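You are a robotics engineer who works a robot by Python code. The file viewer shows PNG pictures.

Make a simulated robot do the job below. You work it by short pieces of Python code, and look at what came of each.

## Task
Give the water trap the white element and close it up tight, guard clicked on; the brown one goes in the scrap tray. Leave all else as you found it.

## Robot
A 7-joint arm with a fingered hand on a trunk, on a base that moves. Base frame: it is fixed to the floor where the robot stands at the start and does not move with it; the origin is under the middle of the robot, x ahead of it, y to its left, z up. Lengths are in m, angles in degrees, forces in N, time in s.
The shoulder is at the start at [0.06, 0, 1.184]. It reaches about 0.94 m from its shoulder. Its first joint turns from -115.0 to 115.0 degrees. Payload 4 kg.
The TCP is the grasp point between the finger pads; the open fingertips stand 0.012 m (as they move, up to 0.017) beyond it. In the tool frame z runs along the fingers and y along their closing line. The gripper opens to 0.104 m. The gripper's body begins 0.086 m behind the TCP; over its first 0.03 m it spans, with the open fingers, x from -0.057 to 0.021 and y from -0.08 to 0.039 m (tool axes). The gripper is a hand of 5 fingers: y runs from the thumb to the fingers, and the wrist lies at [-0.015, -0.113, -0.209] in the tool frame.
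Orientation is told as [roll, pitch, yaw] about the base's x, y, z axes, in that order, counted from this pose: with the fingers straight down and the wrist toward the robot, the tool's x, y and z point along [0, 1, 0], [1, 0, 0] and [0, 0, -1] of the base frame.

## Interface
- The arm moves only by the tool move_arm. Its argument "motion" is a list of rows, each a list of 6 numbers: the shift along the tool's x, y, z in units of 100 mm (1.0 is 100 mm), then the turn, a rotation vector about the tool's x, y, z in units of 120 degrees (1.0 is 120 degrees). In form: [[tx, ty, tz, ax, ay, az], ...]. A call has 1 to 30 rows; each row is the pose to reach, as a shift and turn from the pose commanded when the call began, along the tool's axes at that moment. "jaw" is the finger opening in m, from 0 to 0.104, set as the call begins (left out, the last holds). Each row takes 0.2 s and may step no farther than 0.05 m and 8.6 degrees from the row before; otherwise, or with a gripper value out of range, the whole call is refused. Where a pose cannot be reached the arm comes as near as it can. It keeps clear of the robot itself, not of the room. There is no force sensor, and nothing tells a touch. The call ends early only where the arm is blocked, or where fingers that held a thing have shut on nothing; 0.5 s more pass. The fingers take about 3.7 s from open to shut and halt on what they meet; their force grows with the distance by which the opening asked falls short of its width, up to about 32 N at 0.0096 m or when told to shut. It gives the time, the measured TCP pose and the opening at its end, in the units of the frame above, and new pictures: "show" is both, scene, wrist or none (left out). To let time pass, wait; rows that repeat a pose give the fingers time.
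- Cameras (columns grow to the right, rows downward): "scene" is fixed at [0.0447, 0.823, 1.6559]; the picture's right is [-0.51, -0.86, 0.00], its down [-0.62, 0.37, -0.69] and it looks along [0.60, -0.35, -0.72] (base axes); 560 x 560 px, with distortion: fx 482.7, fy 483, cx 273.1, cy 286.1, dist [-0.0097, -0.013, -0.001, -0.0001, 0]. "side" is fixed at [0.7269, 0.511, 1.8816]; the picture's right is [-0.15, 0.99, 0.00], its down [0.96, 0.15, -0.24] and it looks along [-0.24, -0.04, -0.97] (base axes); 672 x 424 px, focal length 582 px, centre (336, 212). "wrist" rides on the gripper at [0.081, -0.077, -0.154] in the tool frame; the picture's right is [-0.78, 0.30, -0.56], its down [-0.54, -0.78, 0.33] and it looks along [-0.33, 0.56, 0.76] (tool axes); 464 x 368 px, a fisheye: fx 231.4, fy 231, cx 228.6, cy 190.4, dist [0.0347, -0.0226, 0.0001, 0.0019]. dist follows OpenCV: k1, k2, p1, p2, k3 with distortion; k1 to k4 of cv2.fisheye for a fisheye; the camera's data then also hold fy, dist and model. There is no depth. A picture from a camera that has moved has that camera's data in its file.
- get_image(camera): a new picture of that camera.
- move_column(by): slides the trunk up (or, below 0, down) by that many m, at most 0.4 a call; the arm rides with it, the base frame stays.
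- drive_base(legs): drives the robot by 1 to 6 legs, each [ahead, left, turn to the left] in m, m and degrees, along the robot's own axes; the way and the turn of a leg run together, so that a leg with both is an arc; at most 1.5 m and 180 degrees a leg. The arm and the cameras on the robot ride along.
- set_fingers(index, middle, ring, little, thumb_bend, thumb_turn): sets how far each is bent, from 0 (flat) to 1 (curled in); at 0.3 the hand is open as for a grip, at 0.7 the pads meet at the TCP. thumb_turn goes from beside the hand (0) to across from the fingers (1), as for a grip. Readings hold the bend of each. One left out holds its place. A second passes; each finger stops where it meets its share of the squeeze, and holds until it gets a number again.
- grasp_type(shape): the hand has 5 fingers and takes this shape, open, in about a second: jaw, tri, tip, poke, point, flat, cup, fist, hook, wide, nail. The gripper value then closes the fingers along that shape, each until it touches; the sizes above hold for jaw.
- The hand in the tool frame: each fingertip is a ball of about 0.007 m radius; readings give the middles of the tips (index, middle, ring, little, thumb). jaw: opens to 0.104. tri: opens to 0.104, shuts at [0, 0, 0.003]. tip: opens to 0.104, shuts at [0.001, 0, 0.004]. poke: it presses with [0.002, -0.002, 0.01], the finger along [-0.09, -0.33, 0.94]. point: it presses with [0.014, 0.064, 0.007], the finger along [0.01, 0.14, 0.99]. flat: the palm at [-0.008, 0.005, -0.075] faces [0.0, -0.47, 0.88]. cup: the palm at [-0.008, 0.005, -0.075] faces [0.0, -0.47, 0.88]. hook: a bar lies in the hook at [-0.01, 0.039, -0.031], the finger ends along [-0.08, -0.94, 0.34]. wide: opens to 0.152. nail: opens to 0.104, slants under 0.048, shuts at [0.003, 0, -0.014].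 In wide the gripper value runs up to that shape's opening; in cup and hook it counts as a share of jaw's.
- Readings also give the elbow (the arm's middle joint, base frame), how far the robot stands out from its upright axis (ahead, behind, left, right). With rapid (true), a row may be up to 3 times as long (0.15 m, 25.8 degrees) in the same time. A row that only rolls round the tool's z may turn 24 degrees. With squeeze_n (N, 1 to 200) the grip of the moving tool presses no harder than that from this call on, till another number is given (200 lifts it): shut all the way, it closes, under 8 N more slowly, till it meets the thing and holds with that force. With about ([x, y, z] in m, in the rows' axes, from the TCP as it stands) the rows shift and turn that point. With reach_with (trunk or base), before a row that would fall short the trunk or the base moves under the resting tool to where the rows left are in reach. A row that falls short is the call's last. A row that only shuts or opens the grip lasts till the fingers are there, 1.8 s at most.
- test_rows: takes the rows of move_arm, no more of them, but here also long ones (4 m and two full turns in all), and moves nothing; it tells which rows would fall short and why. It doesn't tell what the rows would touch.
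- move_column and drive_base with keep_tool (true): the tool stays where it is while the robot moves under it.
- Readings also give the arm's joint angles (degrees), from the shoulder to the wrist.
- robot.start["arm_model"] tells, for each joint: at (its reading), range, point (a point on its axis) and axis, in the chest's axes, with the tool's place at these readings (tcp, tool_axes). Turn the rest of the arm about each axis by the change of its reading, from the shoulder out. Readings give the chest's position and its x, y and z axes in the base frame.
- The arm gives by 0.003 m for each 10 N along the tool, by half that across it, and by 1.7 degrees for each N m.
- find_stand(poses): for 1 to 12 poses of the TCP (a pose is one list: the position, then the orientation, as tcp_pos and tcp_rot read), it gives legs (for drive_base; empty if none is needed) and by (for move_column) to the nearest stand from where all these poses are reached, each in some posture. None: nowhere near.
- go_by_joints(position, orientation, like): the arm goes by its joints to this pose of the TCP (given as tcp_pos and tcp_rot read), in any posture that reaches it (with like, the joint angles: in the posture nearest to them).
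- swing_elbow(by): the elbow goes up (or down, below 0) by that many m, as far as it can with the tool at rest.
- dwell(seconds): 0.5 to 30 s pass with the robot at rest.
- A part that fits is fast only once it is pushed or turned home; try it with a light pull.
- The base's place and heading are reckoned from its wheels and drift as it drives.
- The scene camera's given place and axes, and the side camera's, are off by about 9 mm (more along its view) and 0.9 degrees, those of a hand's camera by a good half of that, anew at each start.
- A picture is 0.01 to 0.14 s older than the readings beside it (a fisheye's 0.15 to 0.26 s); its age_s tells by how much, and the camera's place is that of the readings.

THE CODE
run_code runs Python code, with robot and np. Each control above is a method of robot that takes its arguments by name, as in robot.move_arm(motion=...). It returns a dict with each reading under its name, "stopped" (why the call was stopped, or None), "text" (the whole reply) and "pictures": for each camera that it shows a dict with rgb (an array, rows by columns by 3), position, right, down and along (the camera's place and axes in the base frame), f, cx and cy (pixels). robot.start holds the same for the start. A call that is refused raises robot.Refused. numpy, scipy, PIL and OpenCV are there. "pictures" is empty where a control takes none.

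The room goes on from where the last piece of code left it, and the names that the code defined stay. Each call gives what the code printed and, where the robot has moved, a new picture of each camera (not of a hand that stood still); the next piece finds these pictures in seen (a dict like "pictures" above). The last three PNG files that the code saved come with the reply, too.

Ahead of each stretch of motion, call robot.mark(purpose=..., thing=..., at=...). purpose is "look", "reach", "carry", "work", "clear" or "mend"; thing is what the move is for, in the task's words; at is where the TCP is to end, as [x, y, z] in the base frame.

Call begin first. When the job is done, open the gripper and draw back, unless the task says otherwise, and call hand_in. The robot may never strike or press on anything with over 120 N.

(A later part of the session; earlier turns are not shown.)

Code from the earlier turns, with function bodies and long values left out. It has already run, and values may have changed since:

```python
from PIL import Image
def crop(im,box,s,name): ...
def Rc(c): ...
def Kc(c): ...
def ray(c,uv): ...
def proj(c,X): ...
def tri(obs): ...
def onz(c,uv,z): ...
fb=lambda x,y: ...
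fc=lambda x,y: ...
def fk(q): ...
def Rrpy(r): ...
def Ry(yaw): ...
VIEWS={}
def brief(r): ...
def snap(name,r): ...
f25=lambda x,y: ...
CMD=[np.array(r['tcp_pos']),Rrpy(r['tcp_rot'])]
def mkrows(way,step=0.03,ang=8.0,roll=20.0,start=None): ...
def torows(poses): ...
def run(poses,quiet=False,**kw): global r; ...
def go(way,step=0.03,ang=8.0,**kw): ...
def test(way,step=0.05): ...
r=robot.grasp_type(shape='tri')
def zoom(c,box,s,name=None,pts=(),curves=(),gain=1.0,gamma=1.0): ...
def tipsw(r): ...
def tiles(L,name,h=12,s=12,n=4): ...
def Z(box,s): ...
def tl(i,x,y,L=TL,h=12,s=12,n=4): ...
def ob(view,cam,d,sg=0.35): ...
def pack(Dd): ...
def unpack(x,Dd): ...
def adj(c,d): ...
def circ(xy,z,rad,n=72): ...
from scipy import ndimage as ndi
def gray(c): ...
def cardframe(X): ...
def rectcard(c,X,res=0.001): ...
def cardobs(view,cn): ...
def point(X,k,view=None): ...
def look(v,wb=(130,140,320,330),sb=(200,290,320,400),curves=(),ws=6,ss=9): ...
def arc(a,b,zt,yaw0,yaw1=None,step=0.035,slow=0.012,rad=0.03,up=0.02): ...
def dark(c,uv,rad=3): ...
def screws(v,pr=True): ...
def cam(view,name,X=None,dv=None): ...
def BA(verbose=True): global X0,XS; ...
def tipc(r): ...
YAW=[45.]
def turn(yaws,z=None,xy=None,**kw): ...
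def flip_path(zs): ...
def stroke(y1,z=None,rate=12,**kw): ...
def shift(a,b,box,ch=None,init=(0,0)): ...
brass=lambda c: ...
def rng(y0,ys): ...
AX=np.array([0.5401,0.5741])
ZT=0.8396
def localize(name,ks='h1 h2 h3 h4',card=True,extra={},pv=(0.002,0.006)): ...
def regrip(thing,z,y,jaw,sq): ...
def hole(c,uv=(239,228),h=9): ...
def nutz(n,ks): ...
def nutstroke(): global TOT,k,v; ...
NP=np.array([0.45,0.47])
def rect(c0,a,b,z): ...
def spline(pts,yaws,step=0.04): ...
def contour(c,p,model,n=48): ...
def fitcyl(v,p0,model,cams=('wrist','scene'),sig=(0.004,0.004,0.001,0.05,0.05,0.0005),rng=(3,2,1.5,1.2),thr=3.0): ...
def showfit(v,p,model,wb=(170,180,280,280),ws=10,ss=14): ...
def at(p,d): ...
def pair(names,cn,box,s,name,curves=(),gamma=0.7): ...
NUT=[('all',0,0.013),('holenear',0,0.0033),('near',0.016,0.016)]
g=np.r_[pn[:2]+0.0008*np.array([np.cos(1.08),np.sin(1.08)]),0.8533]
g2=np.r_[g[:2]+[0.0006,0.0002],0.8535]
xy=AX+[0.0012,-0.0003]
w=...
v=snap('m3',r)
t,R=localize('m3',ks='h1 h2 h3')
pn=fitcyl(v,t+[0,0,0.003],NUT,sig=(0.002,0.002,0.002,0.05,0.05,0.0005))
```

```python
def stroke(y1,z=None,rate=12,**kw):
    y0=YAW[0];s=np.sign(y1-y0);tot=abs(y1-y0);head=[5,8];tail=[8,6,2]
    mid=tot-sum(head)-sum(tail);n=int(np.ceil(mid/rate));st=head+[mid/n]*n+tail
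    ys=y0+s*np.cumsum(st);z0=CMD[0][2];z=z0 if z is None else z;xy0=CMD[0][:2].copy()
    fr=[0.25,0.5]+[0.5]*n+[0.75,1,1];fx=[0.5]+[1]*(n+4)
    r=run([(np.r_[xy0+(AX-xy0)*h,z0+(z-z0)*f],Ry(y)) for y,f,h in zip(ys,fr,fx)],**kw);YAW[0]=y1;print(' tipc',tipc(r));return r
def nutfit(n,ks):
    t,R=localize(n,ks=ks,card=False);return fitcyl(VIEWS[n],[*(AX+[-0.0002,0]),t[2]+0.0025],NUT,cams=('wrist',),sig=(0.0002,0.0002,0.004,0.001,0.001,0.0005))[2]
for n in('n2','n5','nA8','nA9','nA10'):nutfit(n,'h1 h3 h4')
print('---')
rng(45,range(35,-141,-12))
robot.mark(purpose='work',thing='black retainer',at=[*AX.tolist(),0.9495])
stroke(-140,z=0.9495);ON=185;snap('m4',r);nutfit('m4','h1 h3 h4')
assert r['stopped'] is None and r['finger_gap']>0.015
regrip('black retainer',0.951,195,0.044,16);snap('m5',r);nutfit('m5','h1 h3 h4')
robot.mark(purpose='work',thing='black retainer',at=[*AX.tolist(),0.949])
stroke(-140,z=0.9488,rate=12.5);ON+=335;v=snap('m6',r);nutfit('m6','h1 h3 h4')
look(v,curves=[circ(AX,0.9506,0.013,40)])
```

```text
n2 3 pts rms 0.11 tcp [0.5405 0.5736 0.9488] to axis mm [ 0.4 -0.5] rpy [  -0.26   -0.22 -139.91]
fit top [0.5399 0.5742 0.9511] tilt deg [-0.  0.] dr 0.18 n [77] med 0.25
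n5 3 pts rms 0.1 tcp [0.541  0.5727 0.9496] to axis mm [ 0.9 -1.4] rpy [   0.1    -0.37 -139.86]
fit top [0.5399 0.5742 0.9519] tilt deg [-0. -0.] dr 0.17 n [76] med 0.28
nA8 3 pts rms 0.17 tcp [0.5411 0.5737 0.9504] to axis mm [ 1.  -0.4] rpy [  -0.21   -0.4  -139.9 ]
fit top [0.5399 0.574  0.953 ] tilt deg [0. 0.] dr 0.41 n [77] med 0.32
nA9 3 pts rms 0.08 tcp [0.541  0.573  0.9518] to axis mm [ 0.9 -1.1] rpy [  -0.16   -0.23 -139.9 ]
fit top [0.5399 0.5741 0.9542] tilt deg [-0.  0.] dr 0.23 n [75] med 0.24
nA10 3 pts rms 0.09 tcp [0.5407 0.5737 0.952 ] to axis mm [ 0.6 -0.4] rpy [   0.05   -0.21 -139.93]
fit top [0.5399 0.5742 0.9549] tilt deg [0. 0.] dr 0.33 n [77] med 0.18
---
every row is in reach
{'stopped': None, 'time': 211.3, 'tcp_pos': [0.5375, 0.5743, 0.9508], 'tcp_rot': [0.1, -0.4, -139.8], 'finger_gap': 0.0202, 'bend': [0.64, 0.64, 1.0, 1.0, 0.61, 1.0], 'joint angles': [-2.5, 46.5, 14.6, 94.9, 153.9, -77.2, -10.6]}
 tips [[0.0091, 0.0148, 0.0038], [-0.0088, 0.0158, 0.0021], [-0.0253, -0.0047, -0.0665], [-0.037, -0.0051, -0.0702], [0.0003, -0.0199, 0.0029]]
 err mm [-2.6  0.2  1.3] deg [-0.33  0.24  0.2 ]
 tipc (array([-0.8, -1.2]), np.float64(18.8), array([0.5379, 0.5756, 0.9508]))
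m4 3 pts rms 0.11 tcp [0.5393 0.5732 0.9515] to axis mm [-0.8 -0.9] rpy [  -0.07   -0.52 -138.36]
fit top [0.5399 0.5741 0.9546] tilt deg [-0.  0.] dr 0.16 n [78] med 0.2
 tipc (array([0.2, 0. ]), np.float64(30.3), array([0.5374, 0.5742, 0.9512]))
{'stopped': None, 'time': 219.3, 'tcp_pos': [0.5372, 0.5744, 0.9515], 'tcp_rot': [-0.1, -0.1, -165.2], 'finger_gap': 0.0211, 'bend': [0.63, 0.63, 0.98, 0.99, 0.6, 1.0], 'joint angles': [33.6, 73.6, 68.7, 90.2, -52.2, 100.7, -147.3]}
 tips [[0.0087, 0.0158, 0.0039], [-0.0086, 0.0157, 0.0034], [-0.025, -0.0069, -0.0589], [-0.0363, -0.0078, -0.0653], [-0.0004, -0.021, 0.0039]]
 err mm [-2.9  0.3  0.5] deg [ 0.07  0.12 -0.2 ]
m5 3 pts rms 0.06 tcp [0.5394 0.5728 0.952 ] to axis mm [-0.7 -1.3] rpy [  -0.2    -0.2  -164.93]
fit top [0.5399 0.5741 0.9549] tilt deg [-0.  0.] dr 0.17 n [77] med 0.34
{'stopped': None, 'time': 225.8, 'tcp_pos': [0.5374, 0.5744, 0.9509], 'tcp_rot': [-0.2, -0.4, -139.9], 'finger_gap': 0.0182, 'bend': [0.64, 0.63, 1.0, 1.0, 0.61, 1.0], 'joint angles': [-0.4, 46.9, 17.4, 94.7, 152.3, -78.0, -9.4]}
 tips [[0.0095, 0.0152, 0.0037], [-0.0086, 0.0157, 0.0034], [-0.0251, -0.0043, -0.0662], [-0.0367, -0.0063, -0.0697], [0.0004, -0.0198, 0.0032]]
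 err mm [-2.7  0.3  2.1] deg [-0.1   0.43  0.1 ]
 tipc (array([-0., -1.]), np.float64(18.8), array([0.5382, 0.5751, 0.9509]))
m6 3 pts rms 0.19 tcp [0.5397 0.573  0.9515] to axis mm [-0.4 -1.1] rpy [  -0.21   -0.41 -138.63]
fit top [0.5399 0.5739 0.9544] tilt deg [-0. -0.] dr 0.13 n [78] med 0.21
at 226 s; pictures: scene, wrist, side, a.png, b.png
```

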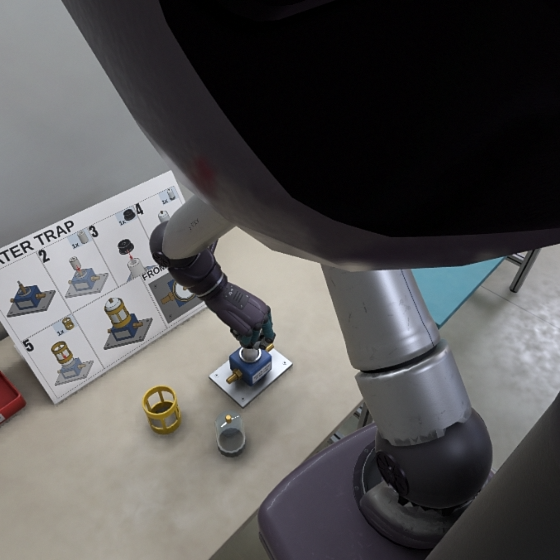

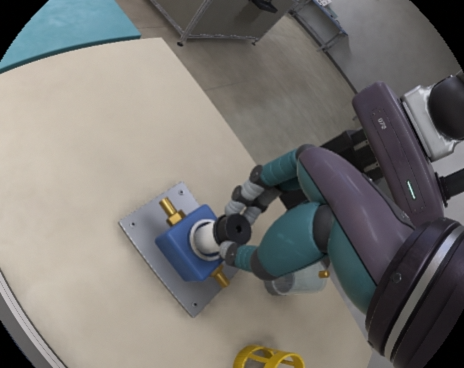

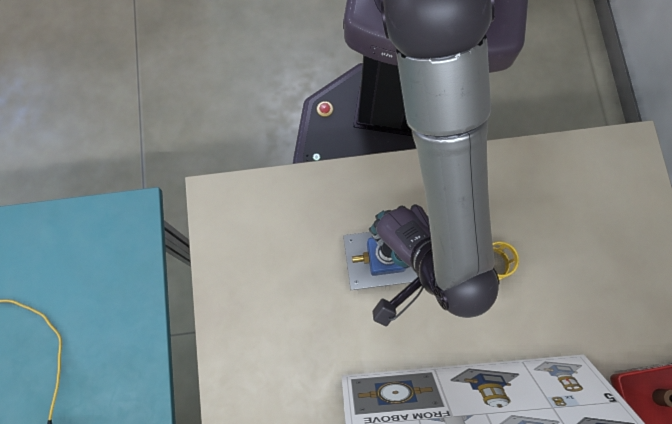

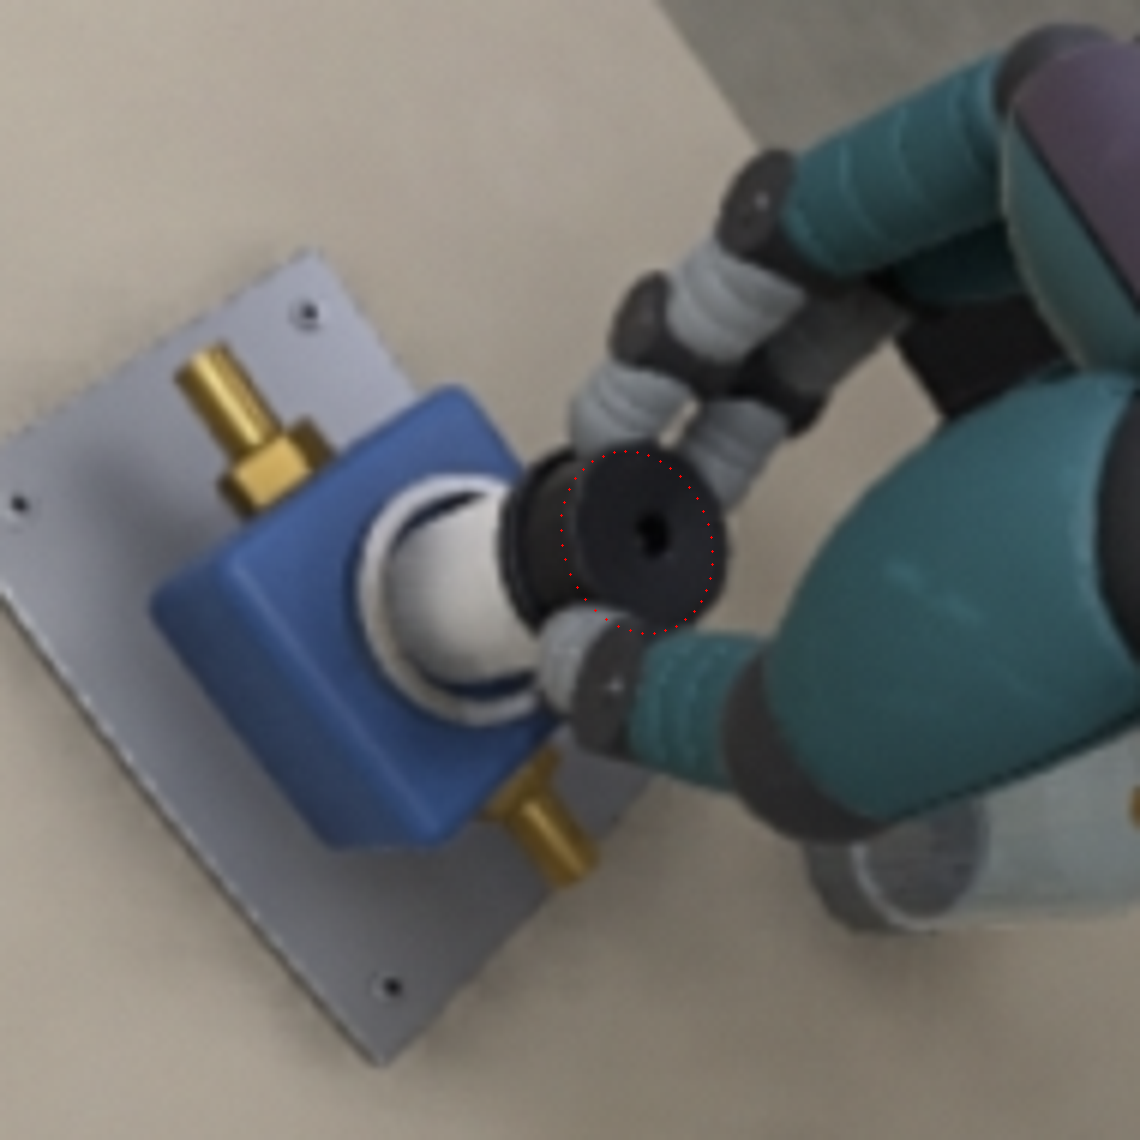

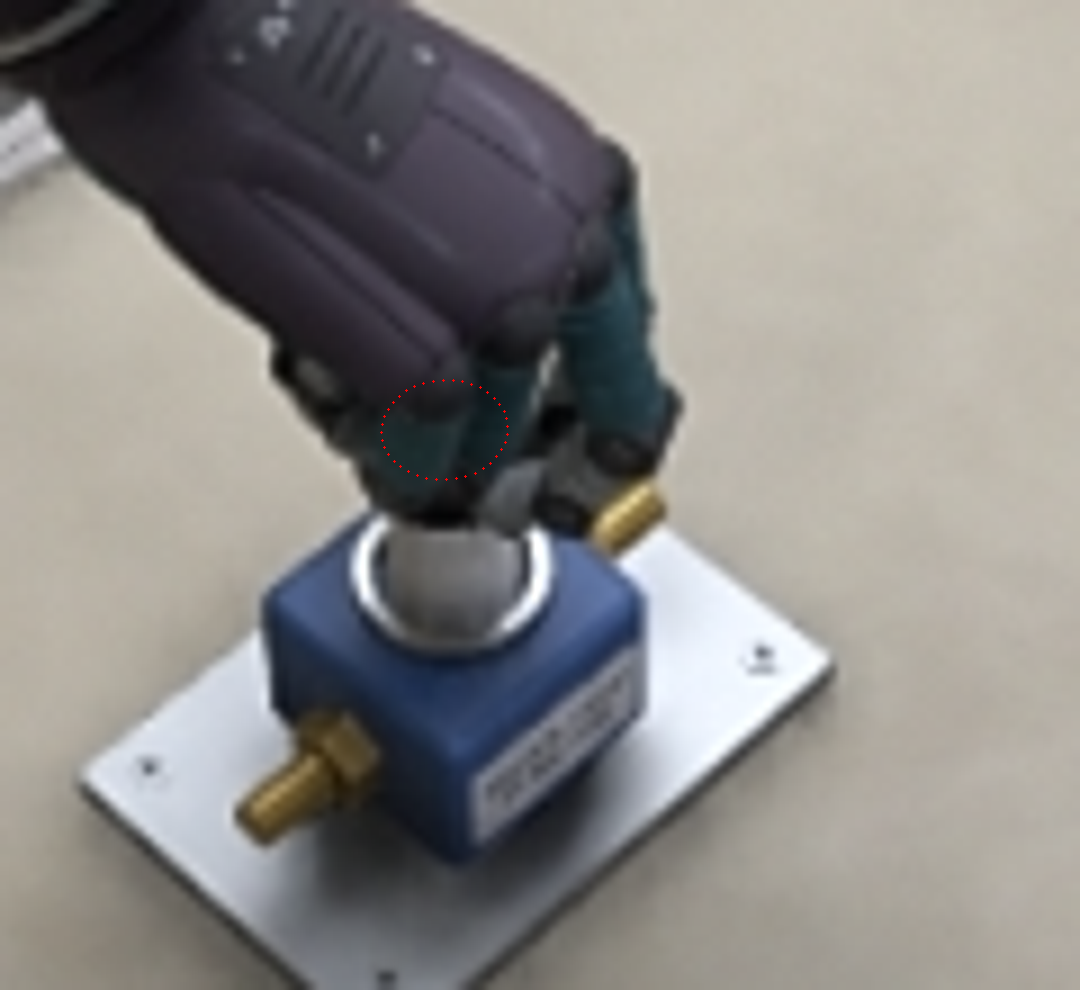

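```python
CMD[0]=CMD[0]+np.array([-0.0012,-0.0004,0])
regrip('black retainer',0.9503,195,0.044,16);snap('m7',r);zz=nutfit('m7','h1 h3 h4')
if zz<0.9546:
    robot.mark(purpose='work',thing='black retainer',at=[*AX.tolist(),0.9485])
    stroke(-140,z=0.9485,rate=12.5);ON+=335;v=snap('m8',r);nutfit('m8','h1 h3 h4')
    assert r['stopped'] is None and r['finger_gap']>0.015
    regrip('black retainer',0.9493,195,0.044,16);v=snap('m9',r);zz=nutfit('m9','h1 h3 h4')
print(ON)
look(v,curves=[circ(AX,0.9506,0.013,40)])
```

```text
tipc (array([-2.1, -0.2]), np.float64(30.0), array([0.5408, 0.5784, 0.9501]))
{'stopped': None, 'time': 233.3, 'tcp_pos': [0.5397, 0.5755, 0.9505], 'tcp_rot': [-0.2, -0.1, -165.1], 'finger_gap': 0.0229, 'bend': [0.61, 0.61, 0.98, 0.99, 0.61, 1.0], 'joint angles': [33.2, 73.3, 68.1, 89.8, -51.7, 100.3, -147.9]}
 tips [[0.008, 0.0192, 0.0037], [-0.0086, 0.017, 0.0044], [-0.0251, -0.0071, -0.059], [-0.0364, -0.0076, -0.065], [-0.0001, -0.0185, 0.0029]]
 err mm [-0.4  1.4  0.2] deg [ 0.17  0.15 -0.1 ]
m7 3 pts rms 0.07 tcp [0.5409 0.5741 0.9505] to axis mm [0.8 0. ] rpy [  -0.25   -0.08 -164.97]
fit top [0.5399 0.5742 0.9539] tilt deg [0. 0.] dr 0.17 n [82] med 0.27
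{'stopped': None, 'time': 239.8, 'tcp_pos': [0.5373, 0.5756, 0.9495], 'tcp_rot': [0.0, -0.3, -139.9], 'finger_gap': 0.0201, 'bend': [0.63, 0.62, 1.0, 1.0, 0.62, 1.0], 'joint angles': [0.0, 47.2, 18.1, 94.7, 151.8, -77.9, -8.7]}
 tips [[0.0093, 0.0173, 0.0044], [-0.0087, 0.0169, 0.0036], [-0.0251, -0.0044, -0.0652], [-0.0361, -0.005, -0.0714], [0.0008, -0.0183, 0.0033]]
 err mm [-2.8  1.5  1. ] deg [-0.19  0.23  0.1 ]
 tipc (array([0.7, 0.5]), np.float64(18.8), array([0.5373, 0.5747, 0.9495]))
m8 3 pts rms 0.13 tcp [0.54   0.5741 0.9503] to axis mm [-0.1 -0. ] rpy [  -0.06   -0.32 -139.3 ]
fit top [0.5399 0.574  0.9534] tilt deg [-0. -0.] dr 0.12 n [78] med 0.25
 tipc (array([-3.3,  0.4]), np.float64(30.7), array([0.5384, 0.5785, 0.9488]))
{'stopped': None, 'time': 247.9, 'tcp_pos': [0.5382, 0.5755, 0.9504], 'tcp_rot': [-0.1, -0.3, -164.9], 'finger_gap': 0.0196, 'bend': [0.62, 0.61, 0.97, 0.98, 0.62, 1.0], 'joint angles': [33.0, 73.2, 67.9, 89.8, -51.6, 100.4, -147.9]}
 tips [[0.0089, 0.0169, 0.0041], [-0.009, 0.0177, 0.0053], [-0.0251, -0.0073, -0.059], [-0.0361, -0.007, -0.0646], [-0.0001, -0.0189, 0.0034]]
 err mm [-1.9  1.4  1.1] deg [0.02 0.32 0.1 ]
m9 3 pts rms 0.08 tcp [0.5408 0.5737 0.9507] to axis mm [ 0.7 -0.4] rpy [  -0.13   -0.37 -164.93]
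fit top [0.5399 0.5741 0.9533] tilt deg [-0.  0.] dr 0.17 n [79] med 0.27
855
at 248 s; pictures: scene, wrist, side, a.png, b.png
```

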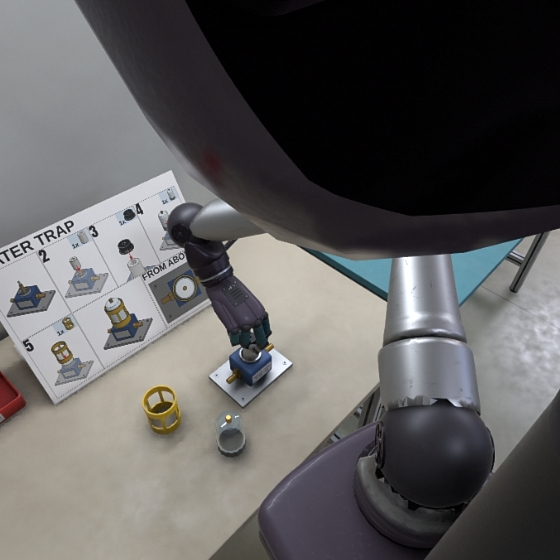

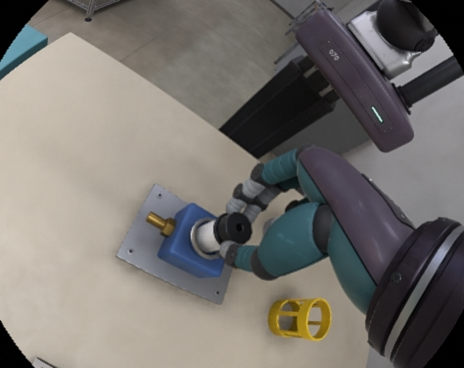

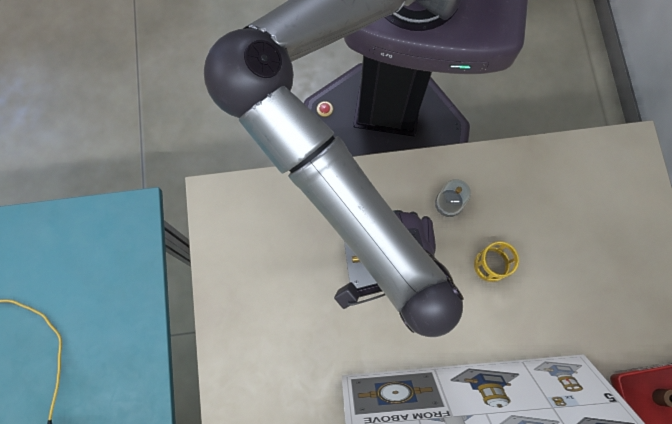

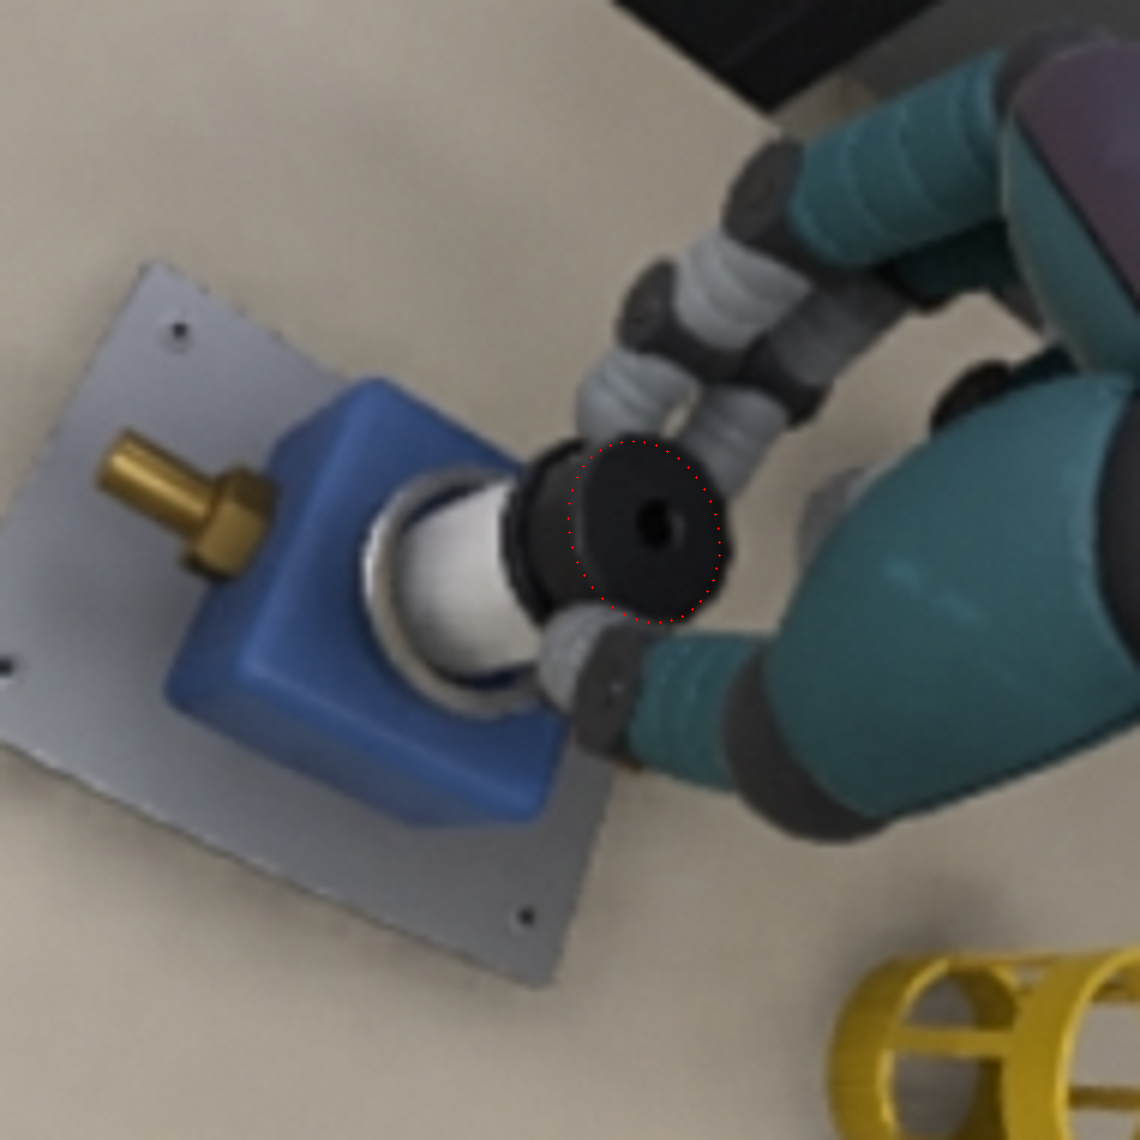

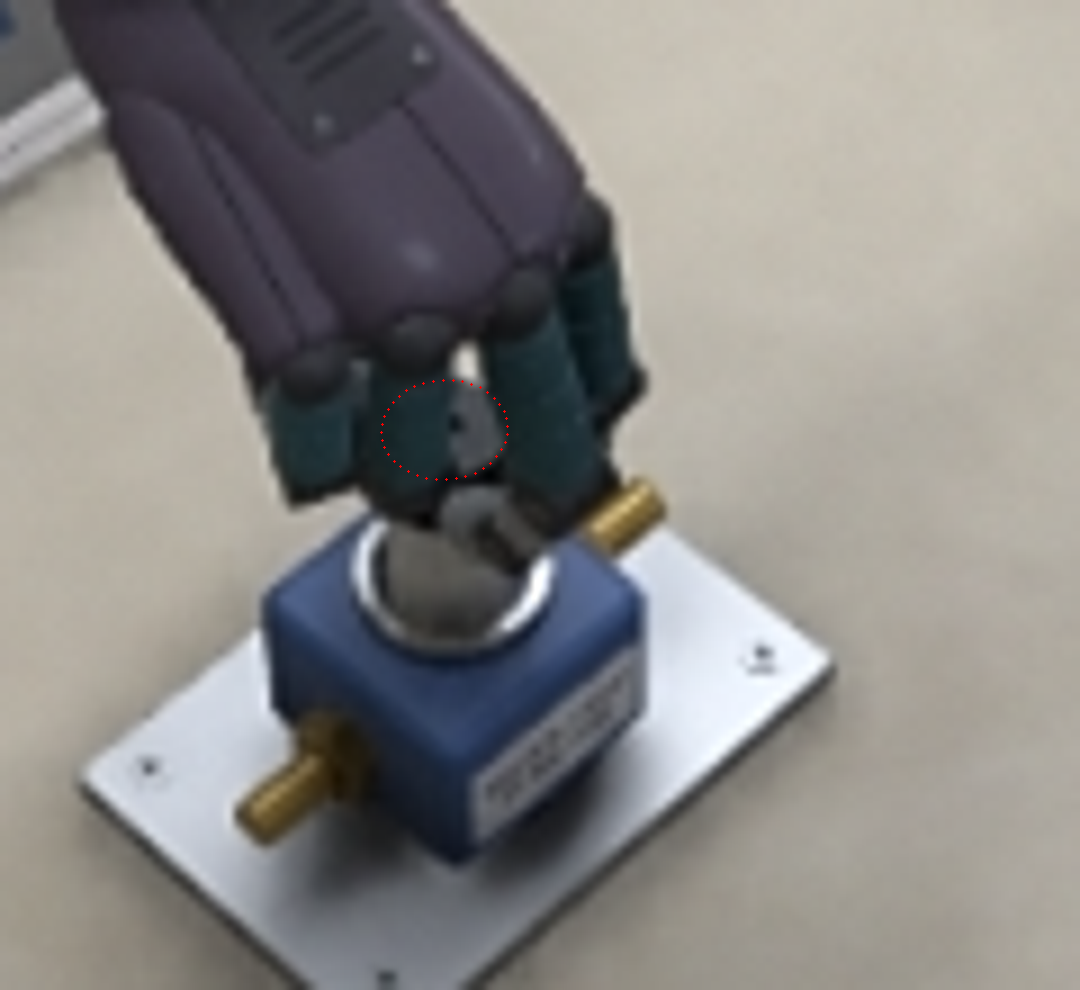

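```python
robot.mark(purpose='work',thing='black retainer',at=[*AX.tolist(),0.9477])
stroke(-140,z=0.9477,rate=12.5);ON+=335;v=snap('m10',r);nutfit('m10','h1 h3 h4')
assert r['stopped'] is None and r['finger_gap']>0.015
regrip('black retainer',0.9483,195,0.044,20);v=snap('m11',r);zz=nutfit('m11','h1 h3 h4')
robot.mark(purpose='work',thing='black retainer',at=[*AX.tolist(),0.9475])
stroke(45,z=0.9475);ON+=150;v=snap('m12',r);nutfit('m12','h1 h2 h3');print(ON)
for n in('n3','n6'):print(n,shift(VIEWS[n]['scene'],v['scene'],(245,329,254,341)));nutfit(n,'h1 h2 h3')
look(v,curves=[circ(AX,0.9506,0.013,40)])
```

```text
{'stopped': None, 'time': 254.3, 'tcp_pos': [0.5382, 0.5754, 0.9485], 'tcp_rot': [-0.2, -0.4, -140.3], 'finger_gap': 0.0189, 'bend': [0.63, 0.61, 1.0, 1.0, 0.62, 1.0], 'joint angles': [-0.1, 47.4, 17.7, 94.5, 152.1, -77.8, -8.9]}
 tips [[0.0092, 0.0157, 0.0045], [-0.009, 0.0177, 0.0053], [-0.025, -0.0038, -0.0656], [-0.0368, -0.0049, -0.0709], [0.0006, -0.0184, 0.0035]]
 err mm [-1.9  1.3  0.8] deg [-0.1   0.44 -0.3 ]
 tipc (array([-1.7,  0.3]), np.float64(18.9), array([0.5369, 0.5765, 0.9485]))
m10 3 pts rms 0.12 tcp [0.5406 0.5738 0.9491] to axis mm [ 0.5 -0.3] rpy [  -0.2    -0.4  -138.17]
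fit top [0.5399 0.574  0.9518] tilt deg [-0.  0.] dr 0.17 n [75] med 0.3
 tipc (array([0.2, 0.2]), np.float64(30.0), array([0.5393, 0.5739, 0.9484]))
{'stopped': None, 'time': 262.3, 'tcp_pos': [0.5397, 0.5749, 0.9486], 'tcp_rot': [-0.4, 0.0, -165.1], 'finger_gap': 0.0215, 'bend': [0.62, 0.62, 0.97, 0.99, 0.61, 1.0], 'joint angles': [32.9, 72.9, 67.3, 89.8, -51.4, 99.8, -148.4]}
 tips [[0.0091, 0.0164, 0.0046], [-0.0087, 0.0182, 0.0031], [-0.025, -0.0069, -0.0592], [-0.0355, -0.0064, -0.065], [0.0002, -0.0195, 0.0031]]
 err mm [-0.4  0.8  0.3] deg [ 0.39  0.1  -0.1 ]
m11 3 pts rms 0.05 tcp [0.541  0.5734 0.9494] to axis mm [ 0.9 -0.7] rpy [  -0.21   -0.19 -164.8 ]
fit top [0.5399 0.5742 0.9523] tilt deg [ 0. -0.] dr 0.14 n [78] med 0.31
{'stopped': None, 'time': 265.9, 'tcp_pos': [0.5395, 0.575, 0.9484], 'tcp_rot': [0.3, -0.3, 45.1], 'finger_gap': 0.018, 'bend': [0.64, 0.62, 1.0, 1.0, 0.62, 1.0], 'joint angles': [57.5, 47.7, 52.6, 124.3, -17.9, 5.9, -49.8]}
 tips [[0.0105, 0.0147, 0.0033], [-0.0092, 0.018, 0.0044], [-0.0249, -0.0031, -0.0658], [-0.0373, -0.0043, -0.0696], [0.0002, -0.0195, 0.0031]]
 err mm [-0.6  0.9  0.9] deg [0.42 0.   0.1 ]
 tipc (array([-2.1, -0.2]), np.float64(19.5), array([0.5409, 0.5734, 0.9484]))
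m12 3 pts rms 0.12 tcp [0.5394 0.5748 0.9483] to axis mm [-0.7  0.7] rpy [ 0.19 -0.3  47.29]
fit top [0.5399 0.5742 0.9518] tilt deg [-0.  0.] dr 0.09 n [69] med 0.25
1340
n3 (array([0.0205, 0.0655]), 1.7)
n3 3 pts rms 0.12 tcp [0.5391 0.5748 0.9493] to axis mm [-1.   0.7] rpy [-0.   -0.13 45.21]
fit top [0.5399 0.5741 0.9519] tilt deg [0. 0.] dr 0.04 n [74] med 0.25
n6 (array([-0.0077,  0.3668]), 3.0)
n6 3 pts rms 0.16 tcp [0.5385 0.5748 0.9512] to axis mm [-1.6  0.7] rpy [-0.33 -0.07 43.13]
fit top [0.5399 0.5743 0.9523] tilt deg [-0.  0.] dr 0.23 n [68] med 0.19
at 266 s; pictures: scene, wrist, side, a.png, b.png
```

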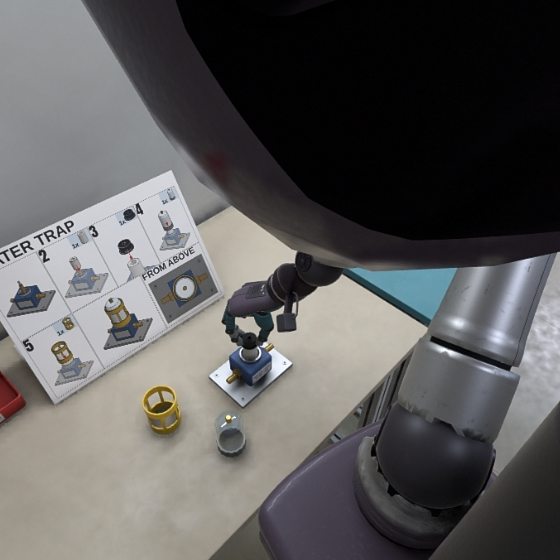

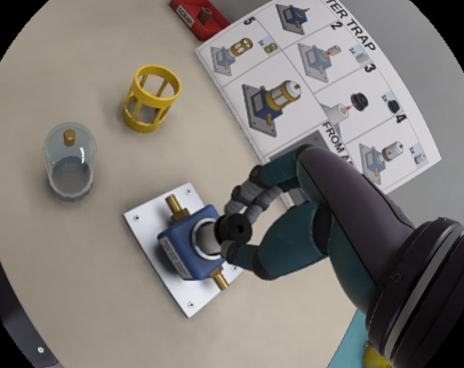

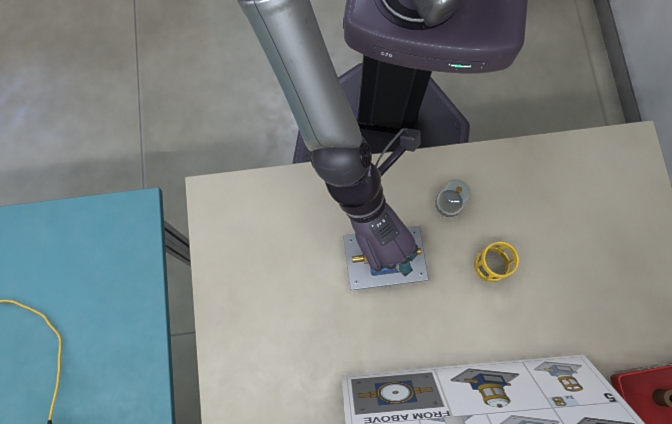

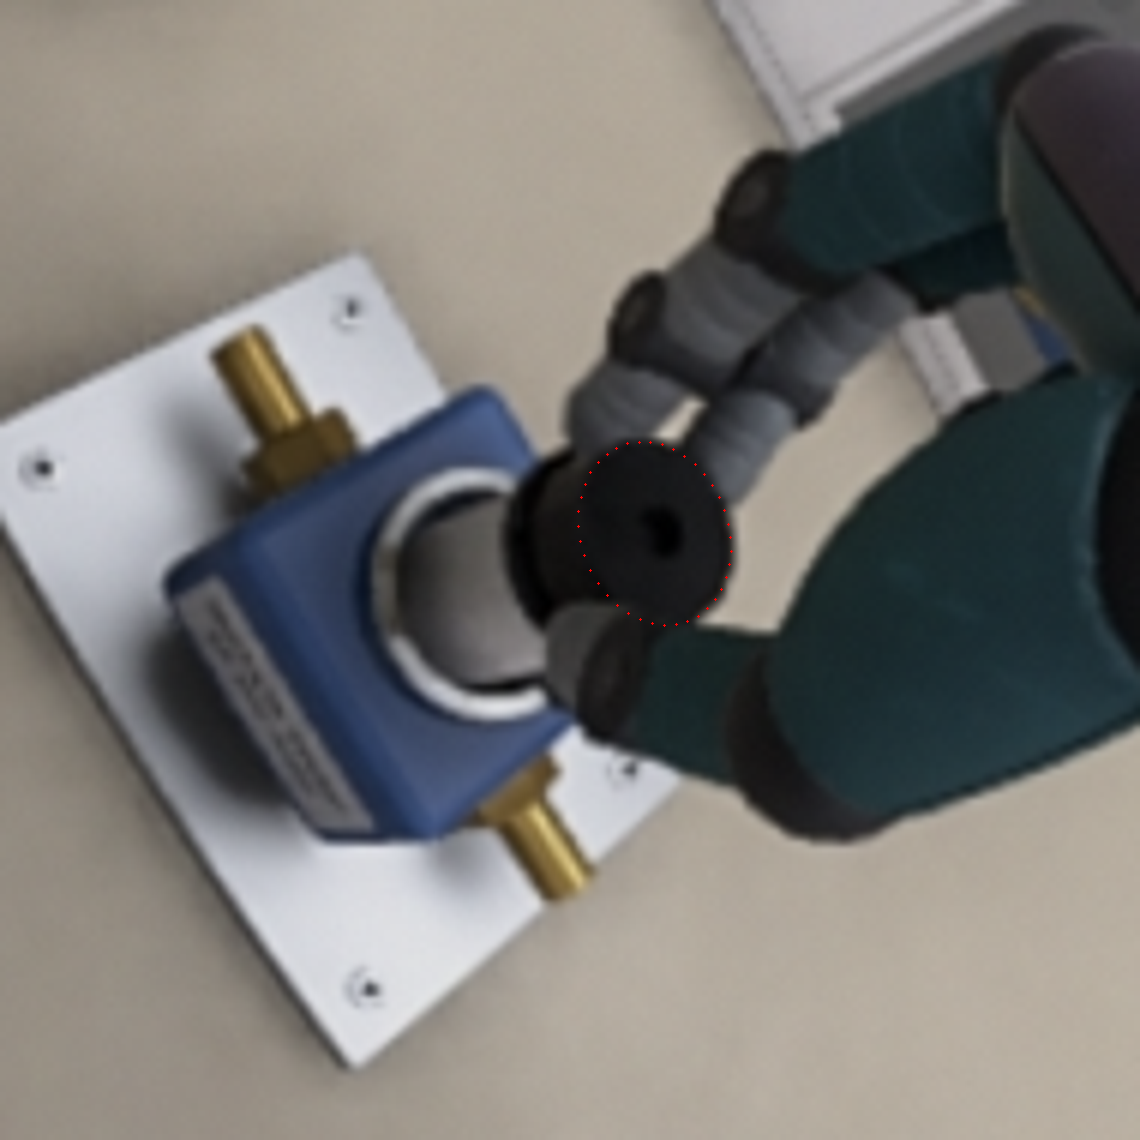

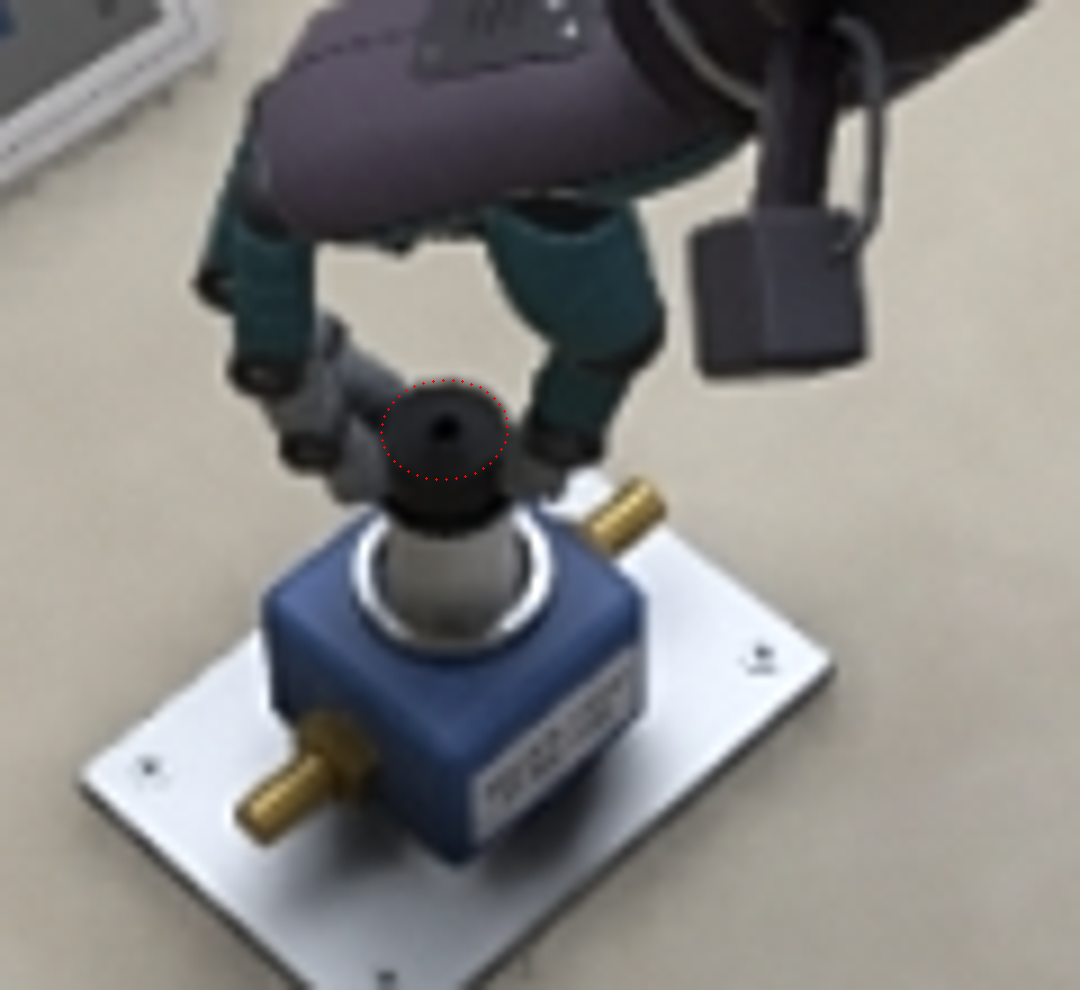

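```python
def twist(r):
    t=np.array(r['fingertips']);return round(float((t[0,0]+t[1,0])/2-t[4,0])*1000,1)
robot.mark(purpose='work',thing='black retainer (tighten)',at=[*AX.tolist(),0.9475])
stroke(-30,quiet=True);ON+=75;snap('t0',r);print(ON,'twist',twist(r),'er',r['er'],r['finger_gap']);names=['t0']
for i in range(4):
    y=YAW[0];turn([y-6,y-12,y-18],quiet=True);ON+=18;snap('t%d'%(i+1),r);names.append('t%d'%(i+1));print(ON,'twist',twist(r),'er',r['er'],r['e'],r['finger_gap'],r['fingertips'])
    if twist(r)>3.5 or r['er'][2]>0.9 or r['stopped']:break
pair(names,'wrist',(212,195,262,262),6,'a.png',gamma=0.55)
```

```text
tipc (array([-2.6, -0.3]), np.float64(19.4), array([0.5383, 0.5729, 0.9483]))
1415 twist -0.0 er [ 0.0364 -0.1367 -0.1999] 0.0179
 tipc (array([-2.1, -0.2]), np.float64(19.5), array([0.538 , 0.5737, 0.9482]))
1433 twist 0.2 er [-0.156  -0.2751  0.0003] [-0.0004  0.0009  0.0007] 0.0178 [[0.01, 0.0151, 0.0049], [-0.0092, 0.018, 0.0044], [-0.0249, -0.0031, -0.0658], [-0.0373, -0.0043, -0.0696], [0.0002, -0.0195, 0.0031]]
 tipc (array([-1.9,  1. ]), np.float64(18.5), array([0.5382, 0.5755, 0.9487]))
1451 twist 1.3 er [-0.2641  0.1011  0.0997] [-0.0005  0.0031  0.0012] 0.0179 [[0.01, 0.0151, 0.0049], [-0.0092, 0.018, 0.0044], [-0.0249, -0.0031, -0.0658], [-0.0373, -0.0043, -0.0696], [-0.0009, -0.0174, 0.0026]]
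 tipc (array([-1.9,  1. ]), np.float64(18.5), array([0.538 , 0.5759, 0.9487]))
1469 twist 1.3 er [-0.4083  0.0573  0.0997] [-0.0003  0.003   0.0012] 0.0178 [[0.01, 0.0151, 0.0049], [-0.0092, 0.018, 0.0044], [-0.0249, -0.0031, -0.0658], [-0.0373, -0.0043, -0.0696], [-0.0009, -0.0174, 0.0026]]
 tipc (array([-2.7,  0.9]), np.float64(18.4), array([0.537 , 0.5753, 0.9479]))
1487 twist 1.1 er [-0.2728  0.16    0.0997] [-0.0003  0.0015  0.0004] 0.0181 [[0.0089, 0.0152, 0.0049], [-0.0086, 0.0183, 0.0039], [-0.0249, -0.0031, -0.0658], [-0.0373, -0.0043, -0.0696], [-0.0009, -0.0174, 0.0026]]
at 273 s; pictures: scene, wrist, side, a.png
```

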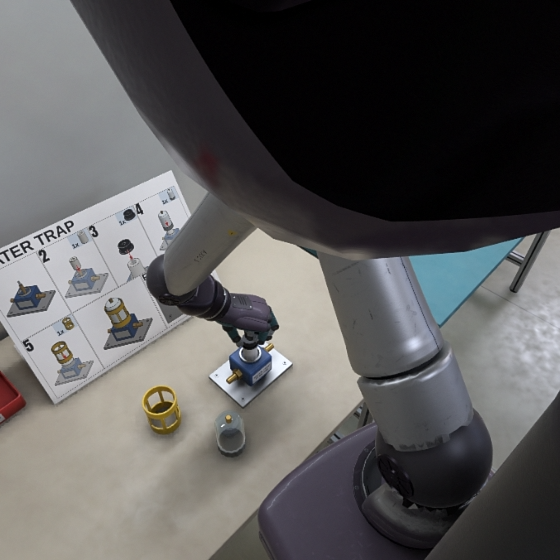

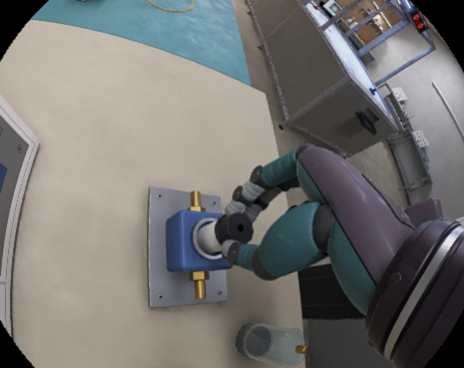

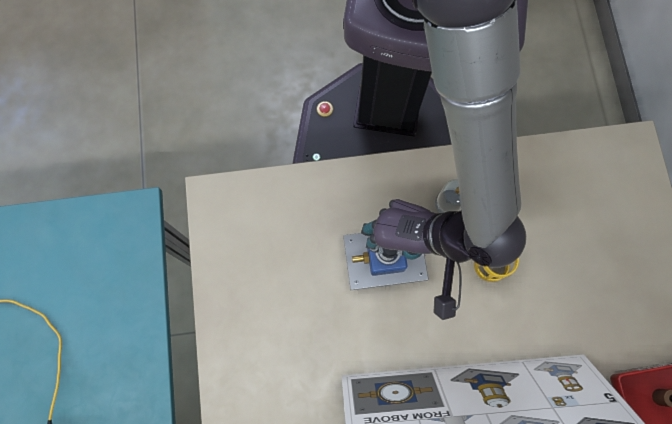

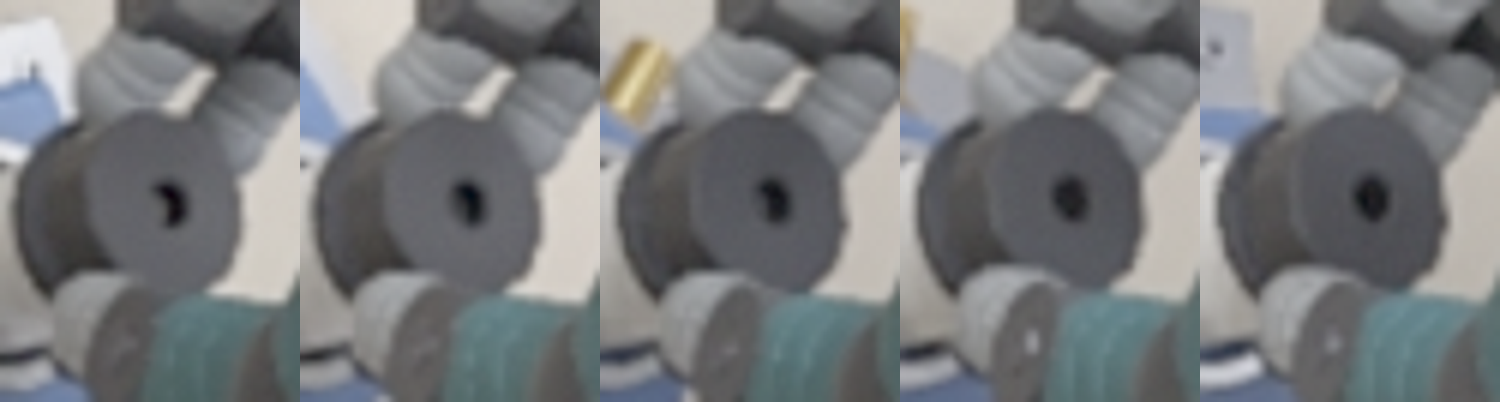

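```python
def profile(n,ks,depth=0,rad=0.0132):
    t,R=localize(n,ks=ks,card=False);p=fitcyl(VIEWS[n],[*(AX+[-0.0002,0]),t[2]+0.0025],NUT,cams=('wrist',),sig=(0.0002,0.0002,0.004,0.001,0.001,0.0005));c=cam(VIEWS[n],'wrist')
    a=np.radians(np.arange(0,360,1.));rr=np.linspace(0.010,0.017,50)
    dirs=(R@np.c_[np.cos(a),np.sin(a),0*a].T).T;dirs[:,2]=0
    X=p[:3]+dirs[None]*rr[:,None,None];u=proj(c,X.reshape(-1,3));g=gray(c)
    A=ndi.map_coordinates(g,[u[:,1],u[:,0]],order=3).reshape(50,360)
    X=p[:3]+dirs[None]*0.0131-np.array([0,0,1])*np.linspace(0,0.013,40)[:,None,None];u=proj(c,X.reshape(-1,3));B=ndi.map_coordinates(g,[u[:,1],u[:,0]],order=3).reshape(40,360)
    return np.roll(np.vstack([A,B]),100,1)
L=[profile(n,ks) for n,ks in(('t0','h1 h2 h4'),('t1','h1 h2 h4'),('t2','h1 h2 h4'),('t3','h1 h2 h3 h4'),('t4','h1 h2 h3 h4'))]
Image.fromarray((np.clip(np.vstack(L)/170,0,1)**0.5*255).astype(np.uint8)).resize((1440,1125),Image.BICUBIC).save('a.png')
pair(['t0','t2','t4'],'wrist',(212,205,256,250),12,'b.png',gamma=0.5)
pair(['n0','t1','t2','t4'],'scene',(236,326,264,352),13,'c.png',gamma=0.6,curves=[circ(AX+[-0.0003,0.0001],0.9506,0.0132,30)])
```

```text
t0 3 pts rms 0.41 tcp [0.5415 0.5756 0.9499] to axis mm [1.4 1.5] rpy [  0.03  -0.21 -28.39]
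fit top [0.5409 0.5741 0.9524] tilt deg [-0.  0.] dr 0.27 n [72] med 0.29
t1 3 pts rms 0.03 tcp [0.5409 0.5755 0.9488] to axis mm [0.8 1.4] rpy [ -0.1   -0.33 -45.36]
fit top [0.54   0.5741 0.9508] tilt deg [0. 0.] dr 0.38 n [77] med 0.29
t2 3 pts rms 0.04 tcp [0.5418 0.5753 0.9487] to axis mm [1.7 1.2] rpy [ -0.15  -0.27 -65.84]
fit top [0.5403 0.574  0.9517] tilt deg [0. 0.] dr 0.18 n [70] med 0.28
t3 4 pts rms 0.58 tcp [0.5424 0.5755 0.9497] to axis mm [2.3 1.4] rpy [ -0.28  -0.35 -80.85]
fit top [0.5402 0.5736 0.951 ] tilt deg [0. 0.] dr 0.4 n [75] med 0.29
t4 4 pts rms 0.12 tcp [0.542  0.574  0.9482] to axis mm [ 1.9 -0.1] rpy [  -0.23   -0.27 -100.24]
fit top [0.54   0.5735 0.9513] tilt deg [0. 0.] dr 0.18 n [68] med 0.2
at 273 s; pictures: a.png, b.png, c.png
```

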